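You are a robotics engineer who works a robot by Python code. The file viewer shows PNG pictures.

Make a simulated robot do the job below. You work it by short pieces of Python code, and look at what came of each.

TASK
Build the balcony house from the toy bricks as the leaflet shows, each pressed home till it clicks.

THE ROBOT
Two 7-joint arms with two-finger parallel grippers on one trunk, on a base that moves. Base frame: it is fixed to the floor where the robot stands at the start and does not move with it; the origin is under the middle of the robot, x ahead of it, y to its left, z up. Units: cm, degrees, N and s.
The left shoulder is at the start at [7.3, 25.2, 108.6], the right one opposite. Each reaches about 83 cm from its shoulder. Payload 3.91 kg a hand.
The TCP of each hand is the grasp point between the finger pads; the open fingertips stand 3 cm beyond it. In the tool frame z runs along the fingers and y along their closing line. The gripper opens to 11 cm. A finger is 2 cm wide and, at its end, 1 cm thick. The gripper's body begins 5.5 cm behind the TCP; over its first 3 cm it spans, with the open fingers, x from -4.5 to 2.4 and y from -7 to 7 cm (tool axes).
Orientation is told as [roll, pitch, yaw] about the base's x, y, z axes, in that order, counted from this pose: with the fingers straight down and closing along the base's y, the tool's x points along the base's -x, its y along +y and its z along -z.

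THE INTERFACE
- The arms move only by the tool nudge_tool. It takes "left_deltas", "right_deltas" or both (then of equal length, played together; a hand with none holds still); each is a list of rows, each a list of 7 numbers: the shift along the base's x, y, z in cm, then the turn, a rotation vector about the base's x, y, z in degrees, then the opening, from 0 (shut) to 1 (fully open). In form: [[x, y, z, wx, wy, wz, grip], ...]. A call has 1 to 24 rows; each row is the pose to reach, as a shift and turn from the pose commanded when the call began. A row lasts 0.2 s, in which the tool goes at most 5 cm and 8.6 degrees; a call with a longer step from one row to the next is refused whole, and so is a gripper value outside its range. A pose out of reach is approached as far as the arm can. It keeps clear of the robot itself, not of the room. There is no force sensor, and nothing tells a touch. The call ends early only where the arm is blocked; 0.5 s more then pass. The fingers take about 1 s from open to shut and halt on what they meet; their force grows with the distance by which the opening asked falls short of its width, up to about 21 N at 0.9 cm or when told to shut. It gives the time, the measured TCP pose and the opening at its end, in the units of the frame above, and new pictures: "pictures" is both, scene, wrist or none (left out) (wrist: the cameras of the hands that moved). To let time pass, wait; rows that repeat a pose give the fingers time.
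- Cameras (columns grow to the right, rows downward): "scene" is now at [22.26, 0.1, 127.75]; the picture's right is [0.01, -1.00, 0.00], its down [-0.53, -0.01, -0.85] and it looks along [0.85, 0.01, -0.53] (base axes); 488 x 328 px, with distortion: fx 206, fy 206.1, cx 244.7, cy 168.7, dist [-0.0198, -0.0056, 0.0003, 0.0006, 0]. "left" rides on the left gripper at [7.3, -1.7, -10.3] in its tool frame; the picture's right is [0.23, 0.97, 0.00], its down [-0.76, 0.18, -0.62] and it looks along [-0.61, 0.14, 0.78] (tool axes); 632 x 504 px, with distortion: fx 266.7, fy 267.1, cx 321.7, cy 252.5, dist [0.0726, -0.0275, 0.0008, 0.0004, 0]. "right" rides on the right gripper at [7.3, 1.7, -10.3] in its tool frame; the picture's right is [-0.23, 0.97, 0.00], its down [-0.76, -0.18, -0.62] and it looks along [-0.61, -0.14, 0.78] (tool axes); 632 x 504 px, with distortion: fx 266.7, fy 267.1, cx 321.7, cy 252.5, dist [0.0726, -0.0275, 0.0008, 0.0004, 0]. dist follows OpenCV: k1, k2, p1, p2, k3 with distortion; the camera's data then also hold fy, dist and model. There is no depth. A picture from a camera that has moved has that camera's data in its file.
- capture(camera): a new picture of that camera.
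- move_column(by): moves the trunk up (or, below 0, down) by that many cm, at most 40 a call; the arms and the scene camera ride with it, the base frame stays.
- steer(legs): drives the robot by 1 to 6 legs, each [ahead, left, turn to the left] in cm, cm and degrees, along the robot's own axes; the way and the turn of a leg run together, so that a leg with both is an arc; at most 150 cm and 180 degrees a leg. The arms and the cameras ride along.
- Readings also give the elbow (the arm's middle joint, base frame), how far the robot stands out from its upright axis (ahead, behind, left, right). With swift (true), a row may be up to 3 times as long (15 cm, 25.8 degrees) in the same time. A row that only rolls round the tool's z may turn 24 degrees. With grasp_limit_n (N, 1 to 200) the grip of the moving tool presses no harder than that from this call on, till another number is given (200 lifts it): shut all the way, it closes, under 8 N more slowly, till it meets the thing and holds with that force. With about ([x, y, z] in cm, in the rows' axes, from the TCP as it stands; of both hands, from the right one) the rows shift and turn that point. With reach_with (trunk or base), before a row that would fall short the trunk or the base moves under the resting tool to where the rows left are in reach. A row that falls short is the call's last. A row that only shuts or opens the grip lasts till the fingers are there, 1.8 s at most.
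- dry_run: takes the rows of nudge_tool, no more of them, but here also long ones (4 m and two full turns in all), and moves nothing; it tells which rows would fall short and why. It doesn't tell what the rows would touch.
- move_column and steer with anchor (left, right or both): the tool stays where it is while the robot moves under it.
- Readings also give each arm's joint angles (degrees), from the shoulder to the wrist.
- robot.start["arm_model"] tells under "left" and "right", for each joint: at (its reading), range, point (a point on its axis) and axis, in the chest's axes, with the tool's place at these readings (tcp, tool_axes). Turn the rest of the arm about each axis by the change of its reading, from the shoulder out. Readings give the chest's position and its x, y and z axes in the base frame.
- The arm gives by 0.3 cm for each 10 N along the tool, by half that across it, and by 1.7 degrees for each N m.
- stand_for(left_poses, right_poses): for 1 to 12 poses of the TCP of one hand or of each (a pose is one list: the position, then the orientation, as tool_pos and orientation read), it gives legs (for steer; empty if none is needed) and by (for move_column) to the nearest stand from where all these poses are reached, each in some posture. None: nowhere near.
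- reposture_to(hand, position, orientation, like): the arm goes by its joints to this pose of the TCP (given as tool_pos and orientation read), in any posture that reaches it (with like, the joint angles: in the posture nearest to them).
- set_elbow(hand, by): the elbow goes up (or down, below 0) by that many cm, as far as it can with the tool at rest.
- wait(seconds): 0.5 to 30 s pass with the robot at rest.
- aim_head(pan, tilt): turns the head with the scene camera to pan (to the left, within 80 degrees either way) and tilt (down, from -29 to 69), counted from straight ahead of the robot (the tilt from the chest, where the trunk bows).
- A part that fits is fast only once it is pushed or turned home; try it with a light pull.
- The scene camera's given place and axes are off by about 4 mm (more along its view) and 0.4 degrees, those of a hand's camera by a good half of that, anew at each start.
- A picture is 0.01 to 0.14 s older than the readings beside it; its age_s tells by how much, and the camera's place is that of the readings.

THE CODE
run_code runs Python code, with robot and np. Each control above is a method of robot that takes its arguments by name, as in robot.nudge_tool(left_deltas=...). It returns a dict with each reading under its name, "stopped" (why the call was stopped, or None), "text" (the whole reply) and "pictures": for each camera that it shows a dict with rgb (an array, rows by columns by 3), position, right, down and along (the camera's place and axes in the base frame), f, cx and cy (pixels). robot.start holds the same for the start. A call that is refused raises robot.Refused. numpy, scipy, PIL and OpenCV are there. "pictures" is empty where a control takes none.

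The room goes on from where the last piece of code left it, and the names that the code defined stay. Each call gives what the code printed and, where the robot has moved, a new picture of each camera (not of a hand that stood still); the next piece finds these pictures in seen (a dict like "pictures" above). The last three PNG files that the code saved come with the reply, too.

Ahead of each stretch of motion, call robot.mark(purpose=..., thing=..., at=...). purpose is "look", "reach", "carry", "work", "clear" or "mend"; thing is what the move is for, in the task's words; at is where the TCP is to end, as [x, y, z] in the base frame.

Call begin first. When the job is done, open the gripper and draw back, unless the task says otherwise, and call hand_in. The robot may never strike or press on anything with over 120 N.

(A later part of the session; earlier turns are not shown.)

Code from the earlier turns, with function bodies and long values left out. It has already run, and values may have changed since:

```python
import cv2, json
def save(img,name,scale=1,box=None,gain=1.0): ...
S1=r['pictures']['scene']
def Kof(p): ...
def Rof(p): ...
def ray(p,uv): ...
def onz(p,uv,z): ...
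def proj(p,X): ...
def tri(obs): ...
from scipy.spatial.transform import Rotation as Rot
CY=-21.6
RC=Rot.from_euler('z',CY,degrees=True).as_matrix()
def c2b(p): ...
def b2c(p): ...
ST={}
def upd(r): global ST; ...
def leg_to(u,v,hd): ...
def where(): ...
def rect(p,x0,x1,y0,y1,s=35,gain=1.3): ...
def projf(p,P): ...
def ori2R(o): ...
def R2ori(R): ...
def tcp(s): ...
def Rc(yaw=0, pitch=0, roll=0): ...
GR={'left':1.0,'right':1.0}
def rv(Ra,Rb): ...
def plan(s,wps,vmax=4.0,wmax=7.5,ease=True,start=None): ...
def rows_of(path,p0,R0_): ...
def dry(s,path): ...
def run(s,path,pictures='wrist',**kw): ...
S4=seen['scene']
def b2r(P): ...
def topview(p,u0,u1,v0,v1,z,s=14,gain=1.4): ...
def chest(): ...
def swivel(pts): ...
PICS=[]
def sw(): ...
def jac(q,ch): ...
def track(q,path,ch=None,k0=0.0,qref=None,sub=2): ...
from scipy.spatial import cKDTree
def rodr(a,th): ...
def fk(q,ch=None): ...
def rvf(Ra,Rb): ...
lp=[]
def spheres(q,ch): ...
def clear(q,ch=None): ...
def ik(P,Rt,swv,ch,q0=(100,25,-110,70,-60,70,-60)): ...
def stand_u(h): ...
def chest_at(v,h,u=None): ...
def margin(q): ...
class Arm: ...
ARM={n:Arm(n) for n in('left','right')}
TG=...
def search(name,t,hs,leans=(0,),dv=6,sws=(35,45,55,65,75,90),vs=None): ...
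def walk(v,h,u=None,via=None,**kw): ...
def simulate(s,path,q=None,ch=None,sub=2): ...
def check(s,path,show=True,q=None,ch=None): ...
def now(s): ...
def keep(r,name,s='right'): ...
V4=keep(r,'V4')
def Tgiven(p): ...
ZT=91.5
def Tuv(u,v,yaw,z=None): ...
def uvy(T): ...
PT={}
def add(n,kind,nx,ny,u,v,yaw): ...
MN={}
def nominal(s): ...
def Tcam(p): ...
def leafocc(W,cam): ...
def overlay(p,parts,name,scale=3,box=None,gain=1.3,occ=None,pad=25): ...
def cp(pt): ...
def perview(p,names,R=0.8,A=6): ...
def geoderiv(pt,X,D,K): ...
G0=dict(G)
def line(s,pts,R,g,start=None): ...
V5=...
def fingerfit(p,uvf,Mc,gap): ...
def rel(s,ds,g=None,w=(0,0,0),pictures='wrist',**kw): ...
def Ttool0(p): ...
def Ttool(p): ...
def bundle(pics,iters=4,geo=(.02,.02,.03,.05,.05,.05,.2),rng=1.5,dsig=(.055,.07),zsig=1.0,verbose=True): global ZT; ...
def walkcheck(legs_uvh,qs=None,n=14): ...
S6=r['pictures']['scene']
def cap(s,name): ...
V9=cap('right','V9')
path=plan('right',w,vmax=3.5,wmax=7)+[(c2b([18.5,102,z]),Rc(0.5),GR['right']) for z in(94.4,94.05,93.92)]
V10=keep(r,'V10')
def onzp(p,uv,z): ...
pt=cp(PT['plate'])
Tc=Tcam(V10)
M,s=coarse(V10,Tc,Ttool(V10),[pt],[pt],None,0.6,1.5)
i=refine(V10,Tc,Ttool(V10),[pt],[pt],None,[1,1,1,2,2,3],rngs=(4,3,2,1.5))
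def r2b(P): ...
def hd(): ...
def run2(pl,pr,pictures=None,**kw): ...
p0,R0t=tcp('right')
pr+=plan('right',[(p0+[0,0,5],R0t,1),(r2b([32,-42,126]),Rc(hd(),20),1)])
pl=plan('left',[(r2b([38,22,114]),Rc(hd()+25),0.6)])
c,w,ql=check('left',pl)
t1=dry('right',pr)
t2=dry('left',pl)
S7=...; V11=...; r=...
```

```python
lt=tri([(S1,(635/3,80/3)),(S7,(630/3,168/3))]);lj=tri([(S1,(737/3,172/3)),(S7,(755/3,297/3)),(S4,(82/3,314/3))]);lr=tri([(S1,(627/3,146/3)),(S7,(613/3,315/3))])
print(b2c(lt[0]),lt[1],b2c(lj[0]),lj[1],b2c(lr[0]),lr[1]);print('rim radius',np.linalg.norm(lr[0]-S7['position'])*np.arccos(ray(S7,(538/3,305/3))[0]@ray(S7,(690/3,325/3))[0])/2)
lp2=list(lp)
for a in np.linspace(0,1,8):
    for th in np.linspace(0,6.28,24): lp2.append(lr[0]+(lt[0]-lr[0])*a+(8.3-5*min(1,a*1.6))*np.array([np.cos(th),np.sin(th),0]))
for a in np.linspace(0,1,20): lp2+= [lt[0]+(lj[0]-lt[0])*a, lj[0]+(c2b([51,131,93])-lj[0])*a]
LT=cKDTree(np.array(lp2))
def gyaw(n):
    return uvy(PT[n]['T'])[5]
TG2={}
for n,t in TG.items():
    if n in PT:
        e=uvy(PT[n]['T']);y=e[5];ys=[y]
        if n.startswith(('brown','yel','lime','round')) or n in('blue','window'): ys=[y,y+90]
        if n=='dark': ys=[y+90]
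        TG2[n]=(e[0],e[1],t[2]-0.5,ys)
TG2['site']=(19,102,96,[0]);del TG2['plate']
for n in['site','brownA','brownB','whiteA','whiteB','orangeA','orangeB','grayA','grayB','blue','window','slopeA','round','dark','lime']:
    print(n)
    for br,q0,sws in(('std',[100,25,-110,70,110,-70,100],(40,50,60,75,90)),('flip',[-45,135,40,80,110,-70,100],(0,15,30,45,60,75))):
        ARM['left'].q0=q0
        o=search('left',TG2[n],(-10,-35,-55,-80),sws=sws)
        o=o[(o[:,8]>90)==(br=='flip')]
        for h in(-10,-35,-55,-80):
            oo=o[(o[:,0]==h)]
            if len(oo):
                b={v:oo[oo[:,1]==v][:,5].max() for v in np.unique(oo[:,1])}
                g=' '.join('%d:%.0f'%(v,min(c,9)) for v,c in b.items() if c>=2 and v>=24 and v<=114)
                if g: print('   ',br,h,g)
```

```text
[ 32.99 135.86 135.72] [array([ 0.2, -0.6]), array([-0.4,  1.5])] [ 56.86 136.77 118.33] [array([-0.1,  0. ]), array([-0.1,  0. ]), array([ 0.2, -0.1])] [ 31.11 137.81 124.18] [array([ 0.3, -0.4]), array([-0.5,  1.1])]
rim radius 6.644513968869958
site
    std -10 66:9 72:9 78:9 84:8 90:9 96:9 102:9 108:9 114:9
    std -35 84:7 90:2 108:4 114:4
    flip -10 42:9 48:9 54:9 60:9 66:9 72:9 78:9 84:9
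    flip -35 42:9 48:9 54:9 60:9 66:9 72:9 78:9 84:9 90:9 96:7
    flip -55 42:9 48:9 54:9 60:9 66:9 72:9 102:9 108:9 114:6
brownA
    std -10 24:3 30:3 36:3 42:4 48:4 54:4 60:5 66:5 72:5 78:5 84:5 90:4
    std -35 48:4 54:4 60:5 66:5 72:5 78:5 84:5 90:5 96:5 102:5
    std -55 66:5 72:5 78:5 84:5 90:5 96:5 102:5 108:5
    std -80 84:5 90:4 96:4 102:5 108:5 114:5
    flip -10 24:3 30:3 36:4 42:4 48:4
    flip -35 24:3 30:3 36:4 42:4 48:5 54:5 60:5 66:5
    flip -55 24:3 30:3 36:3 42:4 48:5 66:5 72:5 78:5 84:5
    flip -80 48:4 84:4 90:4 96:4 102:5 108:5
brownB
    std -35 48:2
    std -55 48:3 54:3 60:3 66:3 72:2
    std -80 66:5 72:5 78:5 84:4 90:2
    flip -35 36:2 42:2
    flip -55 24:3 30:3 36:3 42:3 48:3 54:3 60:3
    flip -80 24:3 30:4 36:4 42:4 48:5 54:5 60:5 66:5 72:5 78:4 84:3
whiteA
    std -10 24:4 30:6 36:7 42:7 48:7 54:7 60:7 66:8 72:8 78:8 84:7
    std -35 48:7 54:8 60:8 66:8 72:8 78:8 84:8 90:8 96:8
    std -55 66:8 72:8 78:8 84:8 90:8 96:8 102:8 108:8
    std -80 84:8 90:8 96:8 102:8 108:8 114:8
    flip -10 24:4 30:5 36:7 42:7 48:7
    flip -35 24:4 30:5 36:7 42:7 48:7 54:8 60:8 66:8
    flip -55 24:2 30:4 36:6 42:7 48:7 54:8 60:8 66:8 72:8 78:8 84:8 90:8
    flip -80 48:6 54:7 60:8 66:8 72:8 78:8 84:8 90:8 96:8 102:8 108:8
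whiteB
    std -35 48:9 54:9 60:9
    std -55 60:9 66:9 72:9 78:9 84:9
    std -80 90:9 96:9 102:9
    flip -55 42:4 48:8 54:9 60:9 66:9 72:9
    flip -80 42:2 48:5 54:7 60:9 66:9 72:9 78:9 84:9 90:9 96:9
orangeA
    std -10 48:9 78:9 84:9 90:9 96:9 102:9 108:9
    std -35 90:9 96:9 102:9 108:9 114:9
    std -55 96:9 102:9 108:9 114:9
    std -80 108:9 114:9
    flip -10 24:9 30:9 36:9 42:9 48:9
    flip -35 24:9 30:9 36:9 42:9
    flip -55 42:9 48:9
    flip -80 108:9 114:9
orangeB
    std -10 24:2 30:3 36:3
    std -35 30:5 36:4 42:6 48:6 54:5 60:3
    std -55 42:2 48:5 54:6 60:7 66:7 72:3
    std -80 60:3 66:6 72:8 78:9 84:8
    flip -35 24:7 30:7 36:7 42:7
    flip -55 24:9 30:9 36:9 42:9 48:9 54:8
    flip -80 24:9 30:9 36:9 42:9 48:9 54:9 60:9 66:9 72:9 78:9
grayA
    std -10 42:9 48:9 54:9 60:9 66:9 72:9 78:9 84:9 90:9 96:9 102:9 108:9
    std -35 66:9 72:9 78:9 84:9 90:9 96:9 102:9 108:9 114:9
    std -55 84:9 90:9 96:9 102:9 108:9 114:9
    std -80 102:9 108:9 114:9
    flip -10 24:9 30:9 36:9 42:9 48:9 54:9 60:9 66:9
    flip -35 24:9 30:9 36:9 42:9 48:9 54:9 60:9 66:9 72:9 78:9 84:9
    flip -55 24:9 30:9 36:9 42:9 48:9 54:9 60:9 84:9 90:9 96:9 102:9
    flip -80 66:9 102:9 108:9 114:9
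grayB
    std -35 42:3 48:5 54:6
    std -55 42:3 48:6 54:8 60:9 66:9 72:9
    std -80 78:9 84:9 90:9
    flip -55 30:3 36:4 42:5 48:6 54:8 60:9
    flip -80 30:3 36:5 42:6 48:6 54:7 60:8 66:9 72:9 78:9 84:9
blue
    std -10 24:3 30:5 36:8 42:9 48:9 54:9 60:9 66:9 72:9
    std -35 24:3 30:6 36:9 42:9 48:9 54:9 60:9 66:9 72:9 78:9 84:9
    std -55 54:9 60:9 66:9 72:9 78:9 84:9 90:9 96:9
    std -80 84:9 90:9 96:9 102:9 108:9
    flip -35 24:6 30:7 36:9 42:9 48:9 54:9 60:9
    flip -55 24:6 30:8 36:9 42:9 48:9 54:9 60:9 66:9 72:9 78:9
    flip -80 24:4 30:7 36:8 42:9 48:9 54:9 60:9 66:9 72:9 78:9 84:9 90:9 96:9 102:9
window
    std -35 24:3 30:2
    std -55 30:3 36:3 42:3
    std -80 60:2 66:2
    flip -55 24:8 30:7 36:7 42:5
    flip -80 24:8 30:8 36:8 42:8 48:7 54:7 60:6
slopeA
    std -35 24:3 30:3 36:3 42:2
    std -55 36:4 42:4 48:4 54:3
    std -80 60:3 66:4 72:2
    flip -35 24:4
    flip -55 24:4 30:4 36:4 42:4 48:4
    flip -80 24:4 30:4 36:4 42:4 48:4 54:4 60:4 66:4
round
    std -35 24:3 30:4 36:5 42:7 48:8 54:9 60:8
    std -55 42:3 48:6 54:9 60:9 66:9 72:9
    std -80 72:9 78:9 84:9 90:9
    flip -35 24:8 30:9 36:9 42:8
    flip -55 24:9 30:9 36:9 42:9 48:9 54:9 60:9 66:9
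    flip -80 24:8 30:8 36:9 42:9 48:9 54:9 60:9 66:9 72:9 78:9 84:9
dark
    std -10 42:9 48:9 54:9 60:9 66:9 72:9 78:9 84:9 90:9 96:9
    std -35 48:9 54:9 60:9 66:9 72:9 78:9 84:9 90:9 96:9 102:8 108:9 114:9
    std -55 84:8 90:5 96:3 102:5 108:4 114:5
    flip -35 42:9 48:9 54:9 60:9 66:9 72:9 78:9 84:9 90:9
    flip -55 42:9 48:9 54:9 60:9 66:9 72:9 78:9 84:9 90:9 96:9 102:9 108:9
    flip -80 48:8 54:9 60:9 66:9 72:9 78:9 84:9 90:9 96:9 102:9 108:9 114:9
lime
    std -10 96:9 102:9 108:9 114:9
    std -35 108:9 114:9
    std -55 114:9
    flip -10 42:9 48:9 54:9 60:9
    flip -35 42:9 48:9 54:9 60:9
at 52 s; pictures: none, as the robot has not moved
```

```python
ARM['left'].q0=[-45,135,40,80,110,-70,100]
names=['site','brownA','brownB','whiteA','whiteB','orangeA','orangeB','grayA','grayB','blue','yelA','yelB','yelC','window','dark','red','slopeA','round','lime']
for h,v in((-45,50),(-55,50),(-55,58),(-65,54),(-65,62)):
    print('STAND',h,v,'u %.1f'%stand_u(h))
    s_=''
    for n in names:
        o=search('left',TG2[n],(h,),sws=(-15,0,10,20,30,40,50,60,70),vs=(v,));o=o[o[:,8]>90]
        if len(o):
            b=o[o[:,5].argmax()];s_+='%s[%d..%d c%.0f q2=%.0f] '%(n,o[:,4].min(),o[:,4].max(),b[5],b[8])
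        else: s_+=n+'[--] '
    print(s_)
o=search('left',TG2['site'],(-55,),sws=(-15,0,10,20,30,40,50,60,70),vs=(54,));print(o.round(0))
```

```text
STAND -45 50 u -23.3
site[10..50 c20 q2=130] brownA[10..70 c5 q2=130] brownB[40..50 c3 q2=134] whiteA[10..70 c7 q2=110] whiteB[--] orangeA[--] orangeB[40..40 c7 q2=141] grayA[-15..70 c20 q2=128] grayB[--] blue[10..70 c13 q2=95] yelA[--] yelB[20..70 c18 q2=99] yelC[20..70 c20 q2=123] window[--] dark[20..70 c19 q2=107] red[10..70 c20 q2=112] slopeA[--] round[20..50 c9 q2=141] lime[-15..10 c20 q2=128] 
STAND -55 50 u -24.0
site[10..20 c18 q2=137] brownA[-15..70 c5 q2=126] brownB[30..60 c3 q2=129] whiteA[10..70 c7 q2=118] whiteB[20..60 c9 q2=93] orangeA[-15..10 c18 q2=144] orangeB[20..60 c9 q2=141] grayA[-15..40 c18 q2=136] grayB[20..50 c7 q2=111] blue[10..70 c13 q2=103] yelA[--] yelB[20..70 c16 q2=114] yelC[20..70 c18 q2=136] window[--] dark[20..70 c17 q2=120] red[10..70 c17 q2=128] slopeA[--] round[20..60 c9 q2=130] lime[--] 
STAND -55 58 u -24.0
site[-15..20 c20 q2=137] brownA[--] brownB[40..60 c3 q2=126] whiteA[10..70 c8 q2=116] whiteB[20..60 c14 q2=99] orangeA[--] orangeB[30..40 c8 q2=142] grayA[-15..60 c20 q2=142] grayB[20..40 c10 q2=119] blue[10..70 c14 q2=95] yelA[--] yelB[10..70 c20 q2=108] yelC[10..70 c20 q2=124] window[--] dark[20..70 c20 q2=117] red[10..70 c20 q2=118] slopeA[--] round[20..50 c10 q2=120] lime[--] 
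STAND -65 54 u -24.0
site[--] brownA[--] brownB[20..70 c4 q2=115] whiteA[-15..70 c7 q2=125] whiteB[20..70 c10 q2=102] orangeA[--] orangeB[10..60 c9 q2=141] grayA[-15..10 c16 q2=139] grayB[20..70 c8 q2=104] blue[10..70 c13 q2=115] yelA[--] yelB[10..70 c15 q2=127] yelC[20..50 c16 q2=144] window[--] dark[20..70 c15 q2=134] red[10..70 c16 q2=141] slopeA[40..40 c4 q2=140] round[20..70 c9 q2=124] lime[--] 
STAND -65 62 u -24.0
site[-15..-15 c19 q2=131] brownA[--] brownB[30..60 c4 q2=117] whiteA[10..70 c8 q2=122] whiteB[20..70 c15 q2=97] orangeA[--] orangeB[20..50 c9 q2=140] grayA[-15..30 c19 q2=137] grayB[20..60 c11 q2=99] blue[10..70 c15 q2=105] yelA[--] yelB[10..70 c18 q2=120] yelC[10..50 c19 q2=133] window[--] dark[20..70 c19 q2=125] red[10..70 c19 q2=127] slopeA[--] round[20..60 c11 q2=111] lime[--] 
[[ -55.   54.    0.    0.   10.   19.   38.   45.  137. -125.  109.  151.  -21.  -33.]
 [ -55.   54.    0.    0.   20.   19.   38.   53.  142. -124.  109.  131.  -26.  -16.]
 [ -55.   54. -180.    0.   10.   19.   32.   45.  137. -125.  109.  151.  -21.  147.]
 [ -55.   54. -180.    0.   20.   19.   32.   53.  142. -124.  109.  131.  -26.  164.]]
at 52 s; pictures: none, as the robot has not moved
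```

```python
def arc(tgt,n=14):
    x,y,h=ST['robot x, y, heading'];u0,v0=b2c([x,y,0])[:2];a0=np.array([u0,v0,h-CY]);tgt=np.array(tgt,float);dth=np.radians(tgt[2]-a0[2]);out=[]
    for a in np.linspace(0,1,n):
        if abs(dth)>1e-3:
            zc=complex(*(tgt[:2]-a0[:2]))*(np.exp(1j*dth*a)-1)/(np.exp(1j*dth)-1);uvv=a0[:2]+[zc.real,zc.imag]
        else: uvv=a0[:2]+(tgt[:2]-a0[:2])*a
        out.append((uvv[0],uvv[1],a0[2]+a*(tgt[2]-a0[2])))
    return out
def anchorcheck(s,tgt):
    q=np.array(ST[s+'_joint angles']);P,R=tcp(s);cs=[]
    for u,v,h in arc(tgt,30):
        ch=chest_at(v,h,u);q=simulate(s,[(P,R,1)],q,ch)[-1];cs.append((ARM[s].clear(q[None],*ch)[0][0],ARM[s].margin(q).min(),-u+stand_u(h)+4.6))
    print('anchored',s,'clear/margin/legs',np.min(cs,0),'end q',q.round(0));return q,ch
tgt=(stand_u(-42),54,-42)
print(np.array(arc(tgt,8)).round(1))
q,ch=anchorcheck('left',tgt);walkcheck([tgt])
st=tcp('left')
pa_=plan('left',[(c2b([17,103,106]),Rc(10),0.5)]);c,w,qs=check('left',pa_,q=q,ch=ch)
pb_=plan('left',[(c2b([21,72,103]),Rc(5.5),0.5),(c2b([21.1,69.3,94.7]),Rc(5.5),0.5)],start=pa_[-1][:2]);c,w,qs2=check('left',pb_,q=qs[-1],ch=ch)
```

```text
[[-20.   97.4  17.3]
 [-17.6  91.4   8.8]
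 [-16.2  85.    0.4]
 [-15.7  78.6  -8.1]
 [-16.1  72.1 -16.6]
 [-17.5  65.7 -25.1]
 [-19.8  59.7 -33.5]
 [-23.   54.  -42. ]]
anchored left clear/margin/legs [  8.35 -17.79   0.67] end q [ -74.   42.  116.   52.   65. -110.   -9.]
  walk left leaflet -0.9 wall 29.2 legs 0.5 tcp end [ 19.78  44.92 114.24]
  walk right leaflet 7.0 wall 35.6 legs 0.5 tcp end [-27.51   1.59 126.15]
rows 9 leaflet 9.4 (row 0) wall 39.2 margin [ -3.  51.  31.  27.  87.  -3. 157.] end q [ -57.   29.   92.  117.   77. -112.   15.] swivel 115
rows 12 leaflet 4.1 (row 11) wall 34.5 margin [ 9. 52. 56.  2. 81.  3. 84.] end q [-54.  79.  40. 137.  69. -78.  88.] swivel 84
at 52 s; pictures: none, as the robot has not moved
```

```python
def walkplan(v,h,u=None,mind=3.8):
    u=stand_u(h) if u is None else u
    x,y,h0=ST['robot x, y, heading'];u0,v0=b2c([x,y,0])[:2];h0-=CY
    def legs_clear(pts): return min(-a[0]+stand_u(a[2])+4.6+(2 if abs(a[2])<15 else 0) for a in pts)
    if legs_clear(arc((u,v,h),20))>=mind: return [(u,v,h)]
    hm=(h0+h)/2
    return [(min((u0+u)/2,stand_u(hm))-0.8,(v0+v)/2,hm),(u,v,h)]
def go(wp):
    r=walk(wp[-1][1],wp[-1][2],wp[-1][0],via=wp[:-1] or None);x,y,h=ST['robot x, y, heading'];print('t',ST['time'],'stand',b2c([x,y,0])[:2],round(h-CY,1));return r
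def jointpath(s,q1,q0=None,ch=None,n=25,show=True):
    A=ARM[s];ch=chest() if ch is None else ch;q0=np.array(ST[s+'_joint angles'] if q0 is None else q0)
    qs=q0+(q1-q0)*np.linspace(0,1,n)[:,None];p,R,pts,_=A.fk(qs,*ch);c,w=A.clear(qs,*ch)
    if show: print('tcp',b2c(p[::4]).round(0).tolist(),'clear %.1f wall %.1f minz %.1f'%(c.min(),w.min(),p[:,2].min()),'max tilt %.0f'%np.degrees(np.arccos(-R[:,2,2])).max())
    return qs
def ik1(s,P,R,swv,ch=None,q0=None):
    A=ARM[s];ch=chest() if ch is None else ch
    q,ok=A.ik(np.array([P]),R[None],np.array([float(swv)]),*ch,q0=q0);c,w=A.clear(q,*ch)
    return q[0],bool(ok[0]),c[0],w[0]
ARM['left'].q0=[100,25,-110,70,110,-70,100]
wp=walkplan(79,-12,-18.5);print(wp);walkcheck(wp)
ch=chest_at(79,-12,-18.5)
for sv in(55,70,85):
    q,ok,c,w=ik1('left',c2b([21,72,107]),Rc(5.5),sv,ch);print(sv,q.round(0),ok,c);jointpath('left',q,ch=ch)
```

```text
[(-18.5, 79, -12)]
  walk left leaflet 8.5 wall 32.7 legs 3.7 tcp end [ 23.12  92.54 114.24]
  walk right leaflet 7.1 wall 35.6 legs 3.7 tcp end [  3.82  31.38 126.15]
55 [ 125.   10. -120.  100.  114.  -63.   95.] True 4.825701172684219
code40:14: RuntimeWarning: invalid value encountered in arccos
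  if show: print('tcp',b2c(p[::4]).round(0).tolist(),'clear %.1f wall %.1f minz %.1f'%(c.min(),w.min(),p[:,2].min()),'max tilt %.0f'%np.degrees(np.arccos(-R[:,2,2])).max())
tcp [[23.0, 93.0, 114.0], [27.0, 108.0, 118.0], [27.0, 112.0, 113.0], [28.0, 101.0, 108.0], [26.0, 85.0, 108.0], [20.0, 73.0, 108.0], [21.0, 72.0, 107.0]] clear 3.5 wall 25.9 minz 106.9 max tilt nan
70 [ 114.   14. -107.  100.  103.  -75.   99.] True 4.82570117268421
tcp [[23.0, 93.0, 114.0], [27.0, 108.0, 118.0], [27.0, 113.0, 113.0], [28.0, 105.0, 107.0], [27.0, 89.0, 106.0], [22.0, 76.0, 107.0], [21.0, 72.0, 107.0]] clear 3.5 wall 25.6 minz 105.6 max tilt nan
85 [103.  16. -94. 100.  94. -86. 101.] True 4.82570117268424
tcp [[23.0, 93.0, 114.0], [27.0, 108.0, 117.0], [26.0, 114.0, 113.0], [27.0, 108.0, 106.0], [27.0, 94.0, 104.0], [24.0, 80.0, 106.0], [21.0, 72.0, 107.0]] clear 3.4 wall 25.4 minz 103.8 max tilt nan
at 52 s; pictures: none, as the robot has not moved
```

```python
robot.mark(purpose="reach",thing="first brown 2x2 brick",at=list(c2b([21.1,69.3,94.7])))
r=go(wp);now('left');W2=cap('left','W2')
P=c2b([20,78,108]);R=Rc(5.5)
q,ok,c,w=ik1('left',P,R,68);print(q,ok,c);qs=jointpath('left',q)
r=upd(robot.reposture_to(hand='left',position=list(map(float,P)),orientation=list(map(float,R2ori(R))),like=list(map(float,q))));print(r['text'][:200]);now('left')
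W3=cap('left','W3')
```

```text
t 54.9 stand [-18.62  78.96] -12.0
t 54.9 left tcp [ 23.27  92.9  113.95] rpy [ 0.   0.1 13.5] gap 6.7 q [-29.8 142.4  40.1 118.7 120.9 -63.5  81.4] swivel 52 leaflet 20.8 wall 32.4
[ 119.47   23.04 -110.25  111.2   103.9   -72.62  100.06] True 10.547586833496084
tcp [[23.0, 93.0, 114.0], [27.0, 108.0, 117.0], [26.0, 113.0, 113.0], [26.0, 105.0, 108.0], [25.0, 92.0, 108.0], [21.0, 81.0, 108.0], [20.0, 78.0, 108.0]] clear 5.0 wall 28.2 minz 107.5 max tilt 41
Traceback (most recent call last):
  File "code41", line 6, in <module>
    r=upd(robot.reposture_to(hand='left',position=list(map(float,P)),orientation=list(map(float,R2ori(R))),like=list(map(float,q))));print(r['text'][:200]);now('left')
          ~~~~~~~~~~~~~~~~~~^^^^^^^^^^^^^^^^^^^^^^^^^^^^^^^^^^^^^^^^^^^^^^^^^^^^^^^^^^^^^^^^^^^^^^^^^^^^^^^^^^^^^^^^^^^^^^^^^^^^^^^
Refused: it found no way there; nothing moved
at 55 s; pictures: scene, right, left
```

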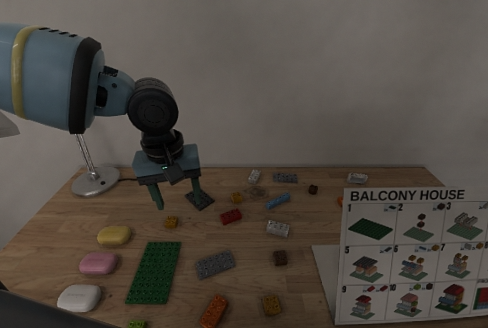

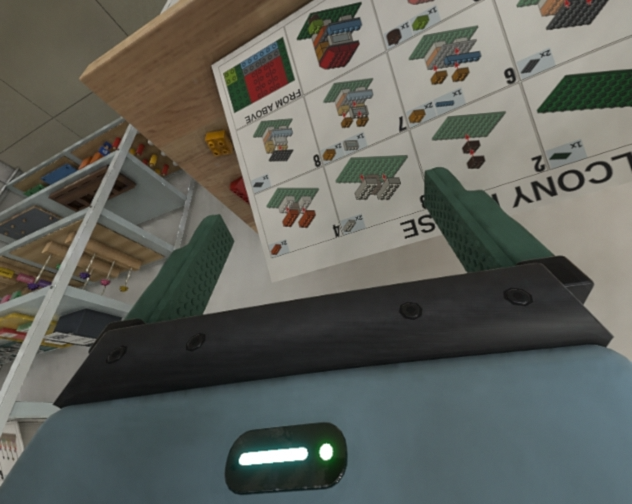

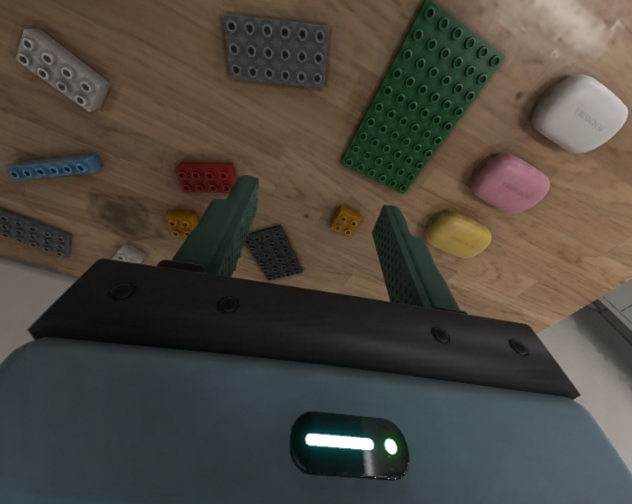

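```python
A=ARM['left'];ch=chest();q0=np.array(ST['left_joint angles']);P0=tcp('left')[0];res=[]
for u in(14,20,26):
  for v in(78,86,94,102):
    for z in(106,112):
      for sv in(45,55,70,85):
        P=c2b([u,v,z]);q,ok,c,w=ik1('left',P,Rc(5.5),sv)
        if not ok or A.margin(q).min()<4: continue
        qs=q0+(q-q0)*np.linspace(0,1,25)[:,None];p=A.fk(qs,*ch)[0];d=P-P0
        t=np.clip((p-P0)@d/(d@d),0,1);dev=np.linalg.norm(p-P0-t[:,None]*d,axis=1).max()
        res.append((dev,min(z,P0[2])-p[:,2].min(),A.clear(qs,*ch)[0].min(),u,v,z,sv,*q))
res=np.array(res);res=res[np.argsort(res[:,0])];print(res[:14].round(0));print(res[res[:,4]<=86][:8].round(0))
```

```text
[[  15.    2.    7.   20.  102.  112.   70.  151.   61. -139.  130.  107.  -75.   73.]
 [  15.    2.    9.   20.  102.  112.   85.  125.   69. -108.  130.  101.  -89.   77.]
 [  16.    3.    4.   26.  102.  112.   70.  142.   58. -133.  117.  107.  -77.   66.]
 [  17.    3.    6.   26.  102.  112.   85.  120.   64. -105.  117.  100.  -90.   69.]
 [  17.    0.    7.   14.   86.  112.   45.  150.   26. -133.  131.  120.  -54.   95.]
 [  17.    0.    7.   14.   78.  112.   45.  143.   15. -124.  120.  123.  -56.  100.]
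 [  17.    1.    7.   20.  102.  106.   70.  139.   63. -137.  131.   97.  -71.   77.]
 [  17.   -0.    7.   14.   86.  106.   45.  141.   23. -136.  132.  108.  -48.  103.]
 [  17.   -0.    7.   14.   78.  106.   45.  136.   12. -128.  121.  113.  -50.  106.]
 [  17.    1.    8.   20.  102.  106.   85.  111.   70. -104.  131.   91.  -85.   78.]
 [  18.   -0.    7.   14.   86.  112.   55.  142.   31. -124.  131.  114.  -62.  100.]
 [  18.    0.    7.   14.   78.  112.   55.  135.   19. -116.  120.  116.  -64.  105.]
 [  18.   -0.    7.   14.   78.  106.   55.  129.   17. -121.  121.  106.  -59.  110.]
 [  18.    0.    7.   14.   86.  106.   55.  134.   29. -128.  132.  103.  -57.  106.]]
[[  17.    0.    7.   14.   86.  112.   45.  150.   26. -133.  131.  120.  -54.   95.]
 [  17.    0.    7.   14.   78.  112.   45.  143.   15. -124.  120.  123.  -56.  100.]
 [  17.   -0.    7.   14.   86.  106.   45.  141.   23. -136.  132.  108.  -48.  103.]
 [  17.   -0.    7.   14.   78.  106.   45.  136.   12. -128.  121.  113.  -50.  106.]
 [  18.   -0.    7.   14.   86.  112.   55.  142.   31. -124.  131.  114.  -62.  100.]
 [  18.    0.    7.   14.   78.  112.   55.  135.   19. -116.  120.  116.  -64.  105.]
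 [  18.   -0.    7.   14.   78.  106.   55.  129.   17. -121.  121.  106.  -59.  110.]
 [  18.    0.    7.   14.   86.  106.   55.  134.   29. -128.  132.  103.  -57.  106.]]
at 55 s; pictures: none, as the robot has not moved
```

```python
P=c2b([15,80,109]);R=Rc(5.5)
q,ok,c,w=ik1('left',P,R,52);print(q,ok,c);qs=jointpath('left',q)
r=upd(robot.reposture_to(hand='left',position=list(map(float,P)),orientation=list(map(float,R2ori(R))),like=list(map(float,q))));print(r['text'][:100]);now('left')
W3=cap('left','W3')
```

```text
[ 135.4    19.87 -122.83  122.53  112.61  -58.34  103.47] True 12.881649832949638
tcp [[23.0, 93.0, 114.0], [26.0, 107.0, 118.0], [25.0, 110.0, 114.0], [24.0, 100.0, 111.0], [20.0, 86.0, 112.0], [14.0, 78.0, 112.0], [15.0, 80.0, 109.0]] clear 6.9 wall 29.8 minz 109.0 max tilt 50
Traceback (most recent call last):
  File "code43", line 4, in <module>
    r=upd(robot.reposture_to(hand='left',position=list(map(float,P)),orientation=list(map(float,R2ori(R))),like=list(map(float,q))));print(r['text'][:100]);now('left')
          ~~~~~~~~~~~~~~~~~~^^^^^^^^^^^^^^^^^^^^^^^^^^^^^^^^^^^^^^^^^^^^^^^^^^^^^^^^^^^^^^^^^^^^^^^^^^^^^^^^^^^^^^^^^^^^^^^^^^^^^^^
Refused: it found no way there; nothing moved
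at 55 s; pictures: scene
```

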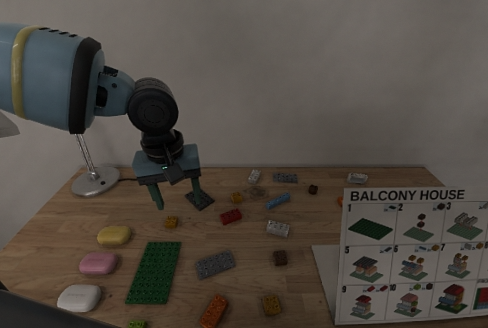

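```python
res=[]
for u in(16,20,24):
  for v in(90,96,102,106):
    for z in(108,114):
      for sv in(60,70,80,90):
        P=c2b([u,v,z]);q,ok,c,w=ik1('left',P,Rc(5.5),sv)
        if not ok or A.margin(q).min()<4: continue
        al=np.linspace(0,1,25)[:,None];qs=q0+(q-q0)*al;p,Rr_=A.fk(qs,*ch)[:2];d=P-P0
        dev=np.linalg.norm(p-P0-al*d,axis=1).max()
        res.append((dev,min(z,P0[2])-p[:,2].min(),A.clear(qs,*ch)[0].min(),u,v,z,sv,*q,np.degrees(np.arccos(np.clip(-Rr_[:,2,2],-1,1))).max()))
res=np.array(res);res=res[np.argsort(res[:,0])];print(res[:10].round(0))
for b in res[res[:,2]>6][:3]:
    P=c2b(b[3:6]);R=Rc(5.5)
    try:
        r=upd(robot.reposture_to(hand='left',position=list(map(float,P)),orientation=list(map(float,R2ori(R))),like=list(map(float,b[7:14]))));print(r['text'][:100]);now('left');W3=cap('left','W3');break
    except robot.Refused as e: print(b[3:7],e)
```

```text
[[  19.    1.   11.   16.  102.  114.   90.  121.   72.  -97.  137.  105.  -94.   83.   17.]
 [  19.    1.    9.   16.   96.  114.   60.  155.   49. -137.  135.  115.  -68.   84.   38.]
 [  19.    0.   11.   16.  102.  108.   90.  104.   73.  -92.  139.   93.  -91.   83.   11.]
 [  19.    0.   10.   16.  106.  108.   90.  108.   81.  -96.  139.   93.  -91.   75.    9.]
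 [  19.    2.    8.   16.   96.  114.   90.  112.   60.  -88.  135.  104.  -94.   93.   20.]
 [  19.    1.   10.   16.   96.  114.   70.  144.   55. -124.  135.  111.  -76.   88.   32.]
 [  19.    0.    9.   16.   96.  108.   60.  145.   49. -139.  137.  103.  -63.   90.   35.]
 [  20.    2.   10.   16.   96.  114.   80.  129.   58. -108.  135.  107.  -85.   91.   26.]
 [  20.    2.   10.   16.  102.  114.   80.  146.   69. -125.  137.  107.  -85.   80.   24.]
 [  20.    2.   10.   16.  106.  114.   90.  136.   79. -113.  137.  104.  -94.   74.   16.]]
time: 61.1
left_tool_pos: [96.1, 86.0, 114.13]
left_orientation: [-0.3, -0.1, -16.0]
left_finger_gap
t 61.1 left tcp [ 15.96 102.04 114.13] rpy [-0.3 -0.1  5.6] gap 6.7 q [117.5  72.3 -93.2 136.9 104.3 -95.4  82.6] swivel 91 leaflet 11.6 wall 39.7
at 61 s; pictures: scene, left
```

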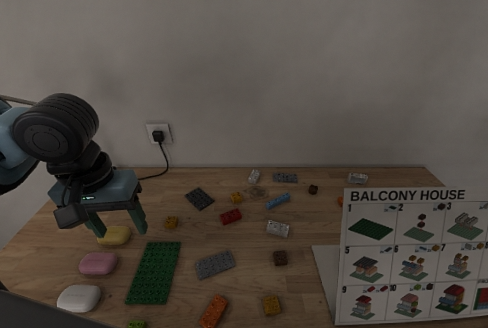

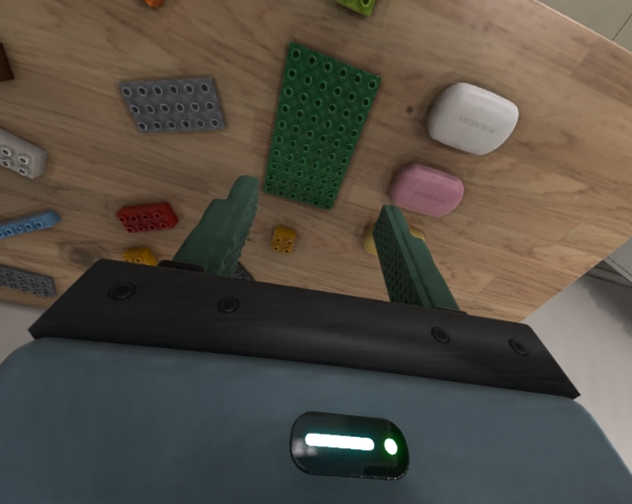

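```python
nominal('left');MN['left']=T4(MN['left'][:3,:3],np.array([7.3,-1.7,-10.3]))
# mean rotation of the nominal mounts, from mirror symmetry
Sm=np.diag([1,-1,1.]);Sx=np.diag([-1,1,1.])
Rall=[(inv(T4(p['tcp'][1],p['tcp'][0]))@Tgiven(p))[:3,:3] for p in PICS]
Rall=[R_ if p['side']=='right' else Sm@R_@Sx for p,R_ in zip(PICS,Rall)]
Rm=Rot.from_matrix(Rall).mean().as_matrix()
print(rv(Rm,MN['right'][:3,:3]),rv(Sm@Rm@Sx,MN['left'][:3,:3]),np.std([rv(Rm,R_) for R_ in Rall],0))
print(np.mean([(inv(T4(p['tcp'][1],p['tcp'][0]))@Tgiven(p))[:3,3]*([1,1,1] if p['side']=='right' else [1,-1,1]) for p in PICS],0))
MN['right'][:3,:3]=Rm;MN['left'][:3,:3]=Sm@Rm@Sx
for p in PICS: p.pop('T0',None)
PT['base']=dict(name='base',kind='plate',nx=10,ny=6,T=Tuv(18.5,101.9,180.4))
PT['dark']['T']=Tuv(42.5,95.3,-47)
loose=[n for n in PT if n!='plate']
for p in(W2,W3,V11):
    p['obs']={}
    for n,(pt,i) in perview(p,loose,R=0.7,A=4.5).items():
        d=uvy(pt['T'])-uvy(PT[n]['T']);print(p['name'],n,d[[0,1,5]],i['n'],'good %.2f rms %.2f'%(i['good'],i['rms']))
        if i['good']>0.5: p['obs'][n]=inv(Tcam(p))@pt['T']
CAL=[p for p in PICS if p.get('obs')]
bundle(CAL,5)
overlay(W2,[PT[n] for n in loose],'a.png',2.4,(0,0,632,340),1.5);overlay(W3,[PT[n] for n in loose],'b.png',2.4,(0,0,632,340),1.5)
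```

```text
[-0.02  0.06  0.06] [-0.05 -0.01  0.06] [0.07 0.08 0.11]
[  7.37   1.7  -10.36]
W2 whiteA [ 0.12 -0.25  0.31] 303 good 0.91 rms 0.35
W2 grayA [-0.05 -0.33  0.5 ] 582 good 0.96 rms 0.29
W2 blue [ 0.21 -0.17  0.68] 292 good 0.80 rms 0.39
W2 yelC [-0.21 -0.17  0.82] 183 good 0.81 rms 0.38
W2 red [ 0.01 -0.14  0.82] 256 good 0.78 rms 0.30
W2 base [-0.26 -0.33  0.56] 1593 good 0.87 rms 0.32
W3 whiteA [ 0.3  -0.21  0.67] 146 good 0.81 rms 0.43
W3 grayA [ 0.08 -0.24  0.5 ] 573 good 0.87 rms 0.35
W3 blue [ 0.36 -0.1   0.49] 164 good 0.74 rms 0.41
W3 yelC [-0.04  0.05  0.86] 181 good 0.69 rms 0.38
W3 red [ 0.17 -0.04  0.71] 303 good 0.75 rms 0.35
W3 base [-0.17 -0.13  0.57] 1567 good 0.84 rms 0.36
V11 whiteA [0.17 0.1  0.1 ] 320 good 0.70 rms 0.48
V11 whiteB [0.25 0.11 0.65] 302 good 0.57 rms 0.41
V11 orangeB [ 0.17  0.1  -0.04] 300 good 0.72 rms 0.42
V11 grayB [ 0.01  0.36 -0.98] 538 good 0.36 rms 0.45
V11 blue [0.18 0.1  0.07] 279 good 0.76 rms 0.43
V11 yelB [ 0.18  0.11 -0.92] 181 good 0.73 rms 0.42
V11 yelC [0.17 0.13 0.39] 175 good 0.75 rms 0.37
V11 window [0.24 0.06 0.31] 218 good 0.56 rms 0.45
V11 red [0.18 0.14 0.05] 307 good 0.74 rms 0.40
V11 round [ 0.19  0.05 -0.62] 142 good 0.39 rms 0.57
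V11 base [0.1  0.15 0.02] 452 good 0.86 rms 0.37
rms 0.32 ZT 90.971+-0.048 {'H': 1.893, 'HP': 0.501, 'SH': 0.454, 'RI': 0.268, 'RO': 0.471, 'GAP': 0.026, 'LIP': 0.669}
  right [ 0.02 -0.04  0.22  0.01  0.36 -0.19] sd [0.02 0.05 0.04 0.09 0.08 0.09] cam in tool [  7.19   1.7  -10.11]
  left [ 0.11  0.09  0.11 -0.03 -0.1   0.47] sd [0.1  0.12 0.08 0.16 0.11 0.1 ] cam in tool [  7.19  -1.56 -10.27]
  d rms [0.03 0.04 0.03 0.02 0.02 0.02]
at 61 s; pictures: a.png, b.png
```

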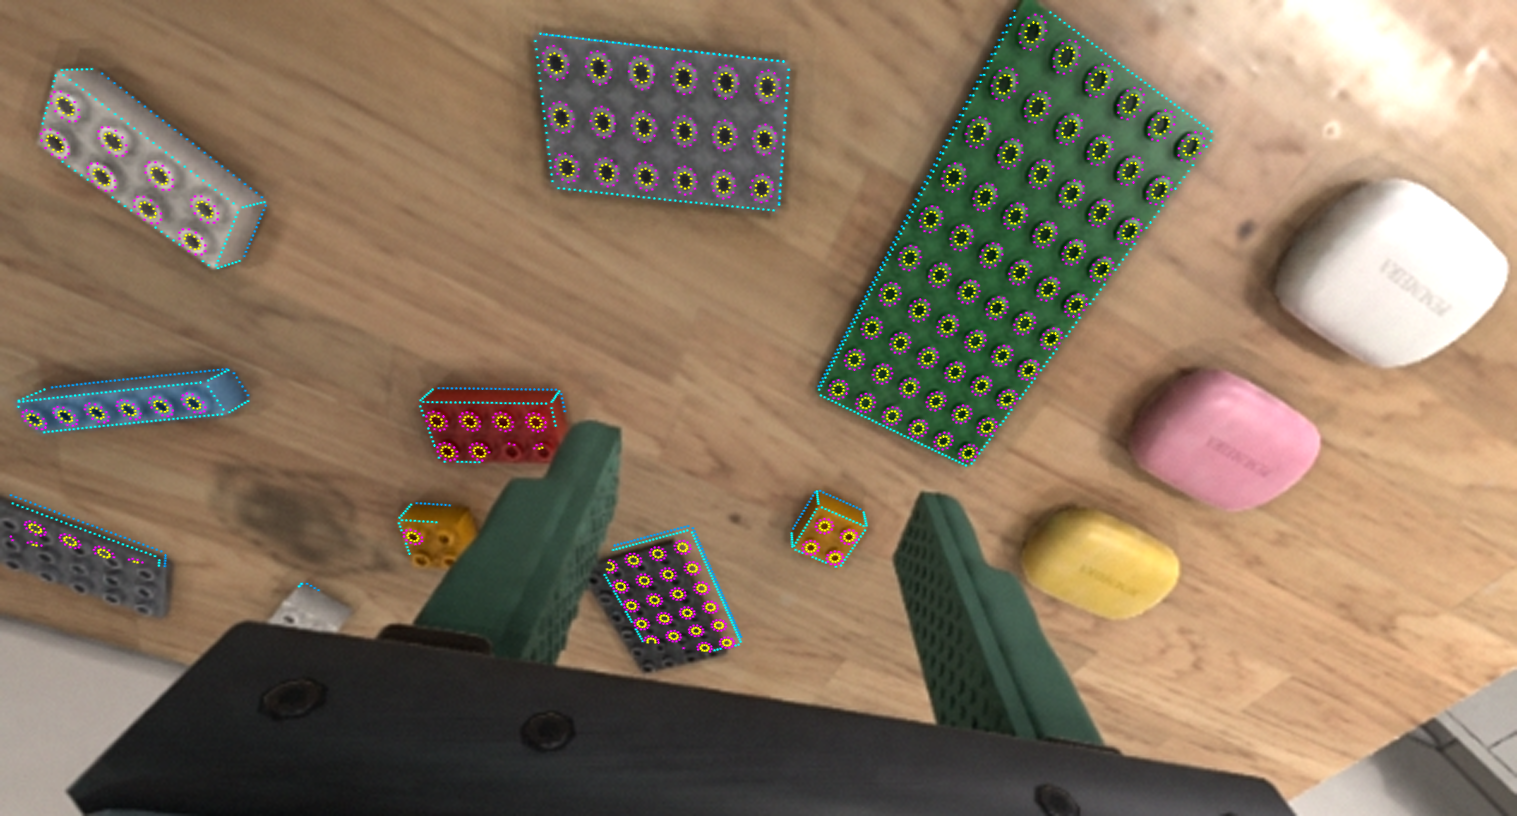

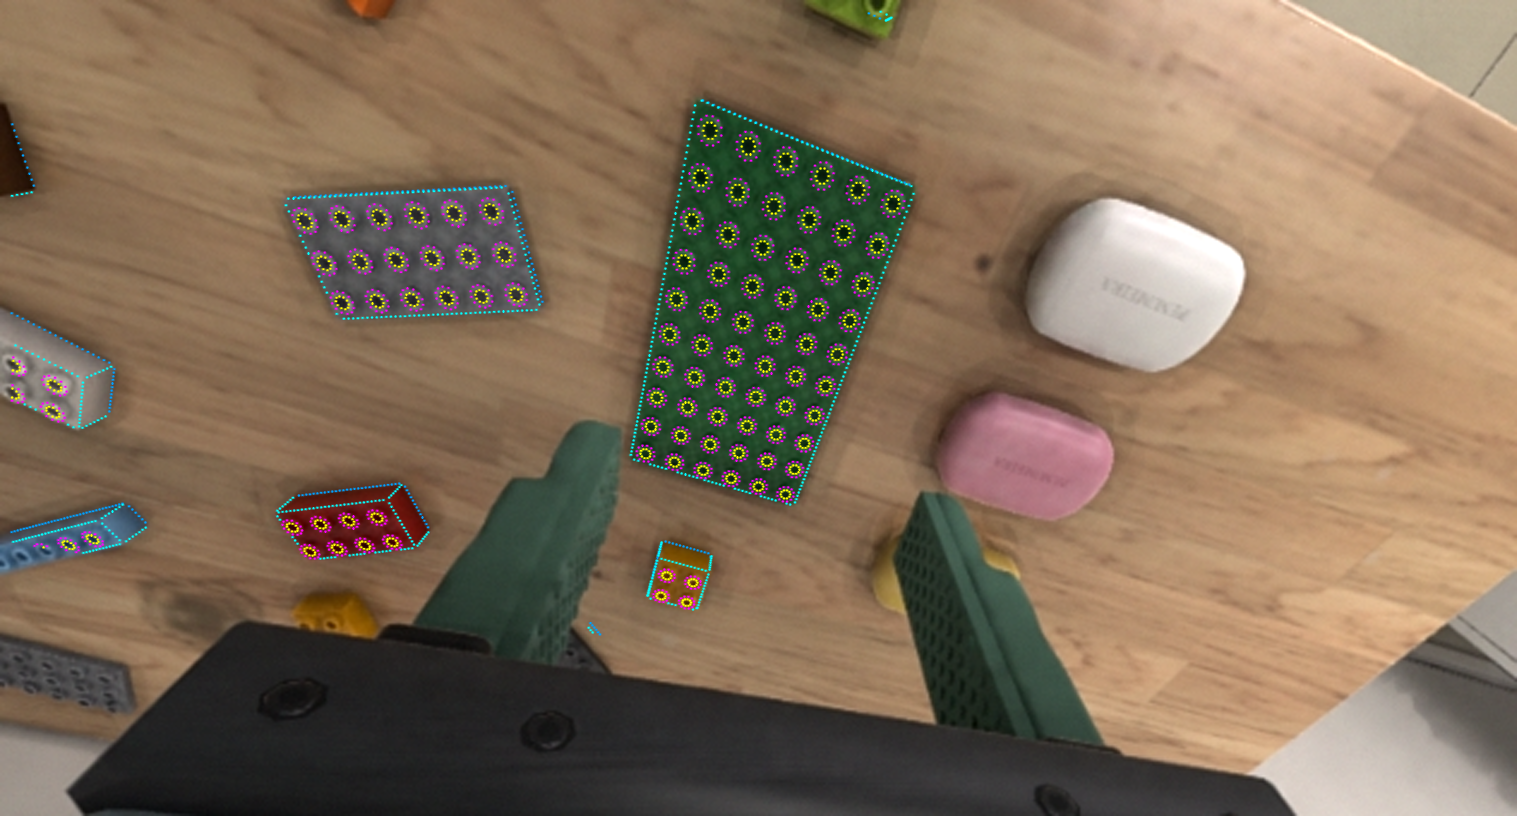

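```python
G['H']=1.92;G0['H']=1.92
for p in(W2,V11):
    pt=cp(PT['dark']);Tc=Tcam(p);M,s=coarse(p,Tc,Ttool(p),[pt],[pt],None,2.2,6,st=0.12,sa=2);pt['T']=M@pt['T'];i=refine(p,Tc,Ttool(p),[pt],[pt],None,[1,1,.001,.01,.01,10]);print(uvy(pt['T']),i['good'])
    if p is W2: PT['dark']['T']=pt['T']
OV={}
_upd=upd
def upd(r):
    if 'time' in r: OV.clear()
    return _upd(r)
def tcp_raw(s): return np.array(ST[s+'_tool_pos'],float),ori2R(ST[s+'_orientation'])
def tcp(s): return OV[s] if s in OV else tcp_raw(s)
def keep(r,name,s):
    p=dict(r['pictures'][s]);p['tcp']=tcp_raw(s);p['gap']=ST[s+'_finger_gap'];p['name']=name;p['side']=s;PICS.append(p)
    T_=Ttool(p);OV[s]=(T_[:3,3].copy(),T_[:3,:3].copy());return p
def safe(s,path,minc=1.5,minw=0.8):
    c,w,qs=check(s,path);t=dry(s,path)
    ok='every row' in t and c>=minc and w>=minw
    if not ok: print('NOT RUN:',t)
    return ok
def grasp_pose(n,yaw,tip=0.8,lean=0,off=(0,0)):
    """tool pose for brick n; yaw = tool yaw in the counter frame; tip = fingertip height over the counter"""
    R=Rc(yaw,lean);c=PT[n]['T'][:3,3].copy();c[2]=ZT+tip+np.sin(np.radians(abs(lean)))*1.0
    c=c+Rc(yaw)@np.array([off[0],off[1],0])
    if lean: c=c+Rc(yaw)@np.array([-(1.35-tip)*np.tan(np.radians(lean))*0.5,0,0])
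    return c-3*R[:,2],R
def descend(P,R,g,h=3.5): return [(P+[0,0,h],R,g),(P,R,g)]
yw=gyaw('brownA');P,R=grasp_pose('brownA',yw)
path=plan('left',[(c2b([20,75,104]),R,0.5)]+descend(P,R,0.5))
if safe('left',path):
    robot.mark(purpose="reach",thing="first brown 2x2 brick",at=list(P))
    r=run('left',path);now('left');W4=keep(r,'W4','left')
    o=perview(W4,['brownA','whiteA'],R=0.5,A=6)
    for n,(pt,i) in o.items(): print(n,uvy(pt['T']),uvy(PT[n]['T']),i['good'],i['rms'],'in tool',(inv(Ttool(W4))@pt['T'])[:3,3])
    overlay(W4,[o['brownA'][0]],'a.png',None,None,2.0,pad=50)
```

```text
[ 43.88  94.81  90.97   0.    -0.   -45.82] 0.6602687140115163
[ 43.33  94.31  90.97  -0.    -0.   -46.06] 0.46825396825396826
rows 12 leaflet 4.1 (row 11) wall 33.8 margin [53. 32. 42.  8. 60. 21. 68.] end q [  95.    9. -105.   91.   85.  -75.  101.] swivel 82
t 64.1 left tcp [20.95 69.19 94.65] rpy [ 0.5 -0.1  5.7] gap 5.56 q [  94.     8.6 -104.4   90.7   84.8  -75.5  100.9] swivel 82 leaflet 4.0 wall 34.0
brownA [21.01 69.24 90.97  0.   -0.    6.56] [21.13 69.29 90.97 -0.   -0.    5.61] 0.6333333333333333 0.5786572349075051 in tool [-0.15  0.03  3.67]
at 64 s; pictures: scene, left, a.png
```

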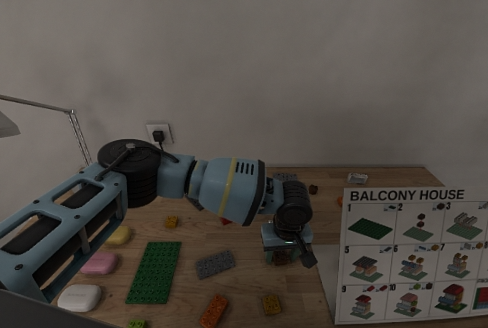

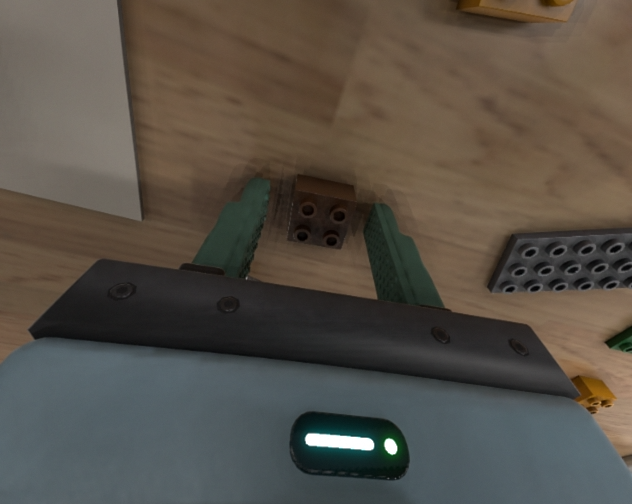

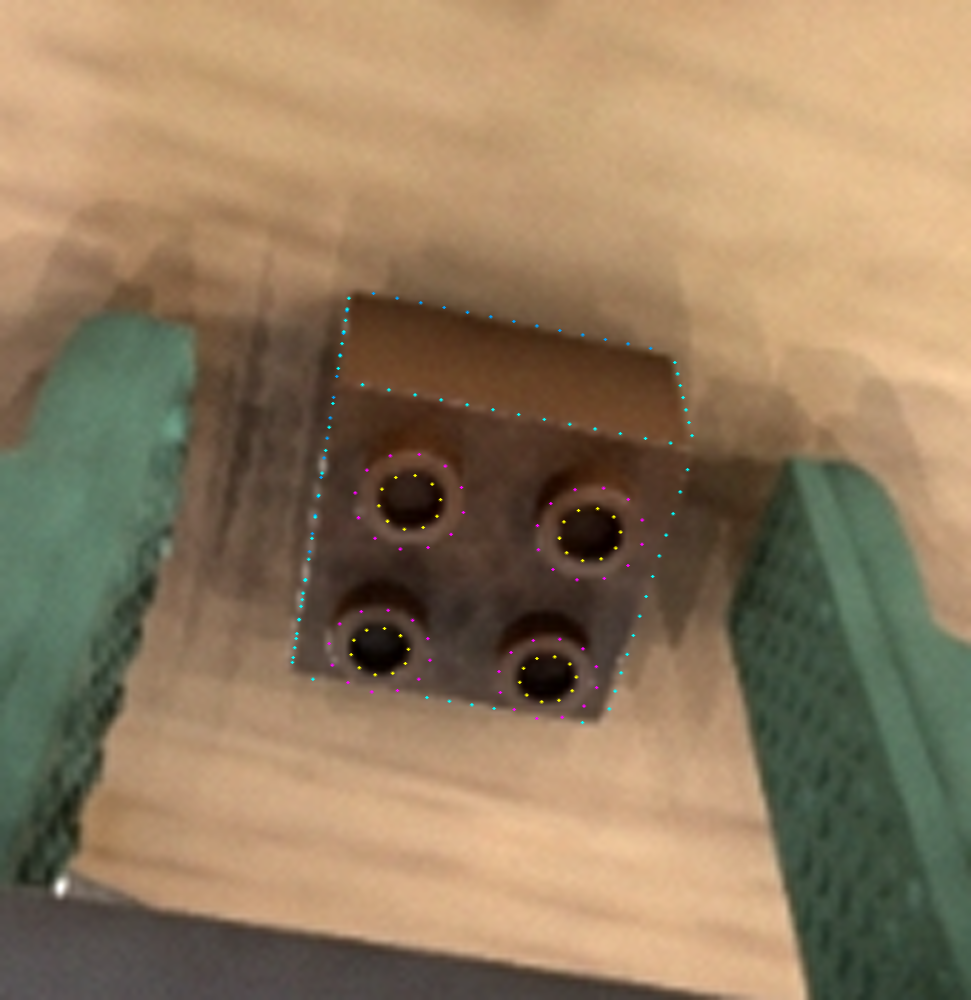

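```python
BASE=PT['base'];BASE['grp']='m';BASE['L']=np.eye(4);BASE['off']=False
MODEL=[BASE];HELD={}
def setmodel(T):
    for m in MODEL: m['T']=T@m['L']
def slot(x0,y0,sx,sy,nb,npl):
    """centre of the footprint, bottom height after nb bricks and npl plates (base included)"""
    return np.array([(x0+sx/2-5)*1.6,(y0+sy/2-3)*1.6,nb*1.92+npl*G['HP']])
SL=dict(brownA=slot(3,4,2,2,0,1),brownB=slot(3,4,2,2,1,1))
def snap_inhand(Tt,Tb):
    """brick pose in the tool frame after the pads have squared it"""
    M=inv(Tt)@Tb;R=M[:3,:3];k=int(np.abs(R[1,:2]).argmax());a=R[:,k]*np.sign(R[1,k])
    ax=np.cross(a,[0,1,0]);s_=np.linalg.norm(ax)
    Rn=cv2.Rodrigues(ax/max(s_,1e-9)*np.arcsin(s_))[0]@R
    t=M[:3,3].copy();t[1]=0;return T4(Rn,t)
def others(excl=()): return [PT[n] for n in LOOSE if n not in excl]
LOOSE=[n for n in PT if n not in('plate','base')]
def fit_held(p,s,sig=(.3,.06,.06,.6,1.5,.6),R=0.25,show=True):
    h=HELD[s];Tt=Ttool(p);Tc=Tcam(p);pt=h['pt'];pt['T']=Tt@h['M'];pt['held']=True
    # frame at the grip point with the tool's axes, so that the priors are per tool axis
    F=Tt@T4(np.eye(3),[0,0,2.5]);
    if R:
        M,sc=coarse(p,Tc,Tt,[pt],[pt],None,R,0,st=0.04,frame=F,Ry=0.12);pt['T']=M@pt['T'];F1=M@F
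    else: F1=F
    i=refine(p,Tc,Tt,[pt],[pt],None,sig,frame=F1,prior=F,rngs=(2,1.5,1.2),pxs=1.5)
    h['Mn']=inv(Tt)@pt['T']
    if show: print(' held',pt['name'],'shift',i['x'],'sd',i['sd'],'good %.2f rms %.2f'%(i['good'],i['rms']),'in tool',h['Mn'][:3,3])
    return i
def fit_model(p,s,R=0.4,A=1.5,sig=(1,1,.15,.15,.15,3),show=True):
    Tt=Ttool(p);Tc=Tcam(p);occ=MODEL+([HELD[s]['pt']] if s in HELD else [])
    T0=BASE['T'].copy();e=uvy(T0);T0=Tuv(e[0],e[1],e[5]);setmodel(T0)
    M,sc=coarse(p,Tc,Tt,MODEL,occ,None,R,A,st=0.06,sa=0.5,frame=T0);setmodel(M@T0)
    i=refine(p,Tc,Tt,MODEL,occ,None,sig,frame=M@T0,prior=M@T0,rngs=(2,1.5,1.2),pxs=2.5)
    if show: print(' model',uvy(BASE['T']),'n',i['n'],'good %.2f rms %.2f'%(i['good'],i['rms']))
    return i
def target_L(s,c,want=0,ks=(0,1,2,3)):
    best=None
    for k in ks:
        L=T4(Rot.from_euler('z',90*k,degrees=True).as_matrix(),c);Tt=BASE['T']@L@inv(HELD[s]['M'])
        y=np.degrees(np.arctan2(*(RC.T@Tt[:3,1])[[1,0]]))-90;d=abs((y-want+180)%360-180)
        if best is None or d<best[0]: best=(d,L)
    return best[1]
def tool_for(s,dz=0,M=None):
    h=HELD[s];T_=BASE['T']@T4(np.eye(3),[0,0,dz])@h['L']@inv(h['M'] if M is None else M);return T_[:3,3],T_[:3,:3]
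def err(s):
    h=HELD[s];E=inv(BASE['T']@T4(np.eye(3),h['L'][:3,3]))@h['pt']['T']@T4(h['L'][:3,:3].T,np.zeros(3))
    return np.r_[E[:3,3],Rot.from_matrix(E[:3,:3]).as_rotvec(degrees=True)]
def grab(s,n,w,Tb,p,dz=0.0,squeeze=1.3):
    g=max(0,(w-squeeze)/11);Tt=Ttool(p).copy();Tt[2,3]+=dz
    r=rel(s,[(0,0,dz)],g=g)
    HELD[s]=dict(pt=dict(PT[n]),M=snap_inhand(Tt,Tb),w=w,name=n);HELD[s]['pt'].pop('grp',None)
    if n in LOOSE: LOOSE.remove(n)
    return keep(r,'g_'+n,s)
W5=grab('left','brownA',3.17,o['brownA'][0]['T'],W4,0.1);now('left')
i=fit_held(W5,'left',sig=(.3,.2,.1,.6,1.5,.6));HELD['left']['M']=HELD['left']['Mn']
HELD['left']['L']=target_L('left',SL['brownA'])
P,R=tool_for('left',2.0);p0=tcp('left')[0]
path=plan('left',[(p0+[0,0,3],None,None),((p0+P)/2+[0,0,5.5],None,None),(P+[0,0,1.5],R,None),(P,R,None)])
if safe('left',path):
    robot.mark(purpose="carry",thing="first brown 2x2 brick",at=list(tool_for('left')[0]))
    r=run('left',path);now('left');W6=keep(r,'W6','left')
    fit_held(W6,'left',R=0.12);fit_model(W6,'left');print('err',err('left'))
    overlay(W6,MODEL+[HELD['left']['pt']],'a.png',None,None,1.7)
```

```text
t 64.8 left tcp [21.05 69.26 94.72] rpy [ 0.51 -0.15  5.6 ] gap 3.06 q [  94.1    8.7 -104.3   90.6   85.   -75.6  100.7] swivel 82 leaflet 4.0 wall 33.9
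 held brownA shift [-0.1  -0.04 -0.02  0.04  0.03  0.01] sd [0.07 0.03 0.09 0.57 1.41 0.55] good 0.21 rms 0.55 in tool [-0.25 -0.05  3.75]
rows 10 leaflet 4.2 (row 0) wall 33.9 margin [67. 32. 37. 15. 76. 36. 70.] end q [ 100.   62. -110.  128.   78.  -75.   80.] swivel 80
t 67.3 left tcp [19.86 98.66 97.39] rpy [-0.3 -0.1  0.3] gap 3.05 q [  99.2   61.9 -108.4  127.8   78.7  -75.5   79.7] swivel 81 leaflet 7.6 wall 35.8
 held brownA shift [-0.04  0.03 -0.    0.02  0.18  0.05] sd [0.06 0.03 0.06 0.57 1.34 0.57] good 0.19 rms 0.67 in tool [-0.29 -0.02  3.75]
 model [  18.36  101.86   90.94    0.      0.01 -179.59] n 1010 good 0.81 rms 0.47
err [-0.12  0.18  2.19  0.28 -0.24 -0.17]
at 67 s; pictures: scene, left, a.png
```

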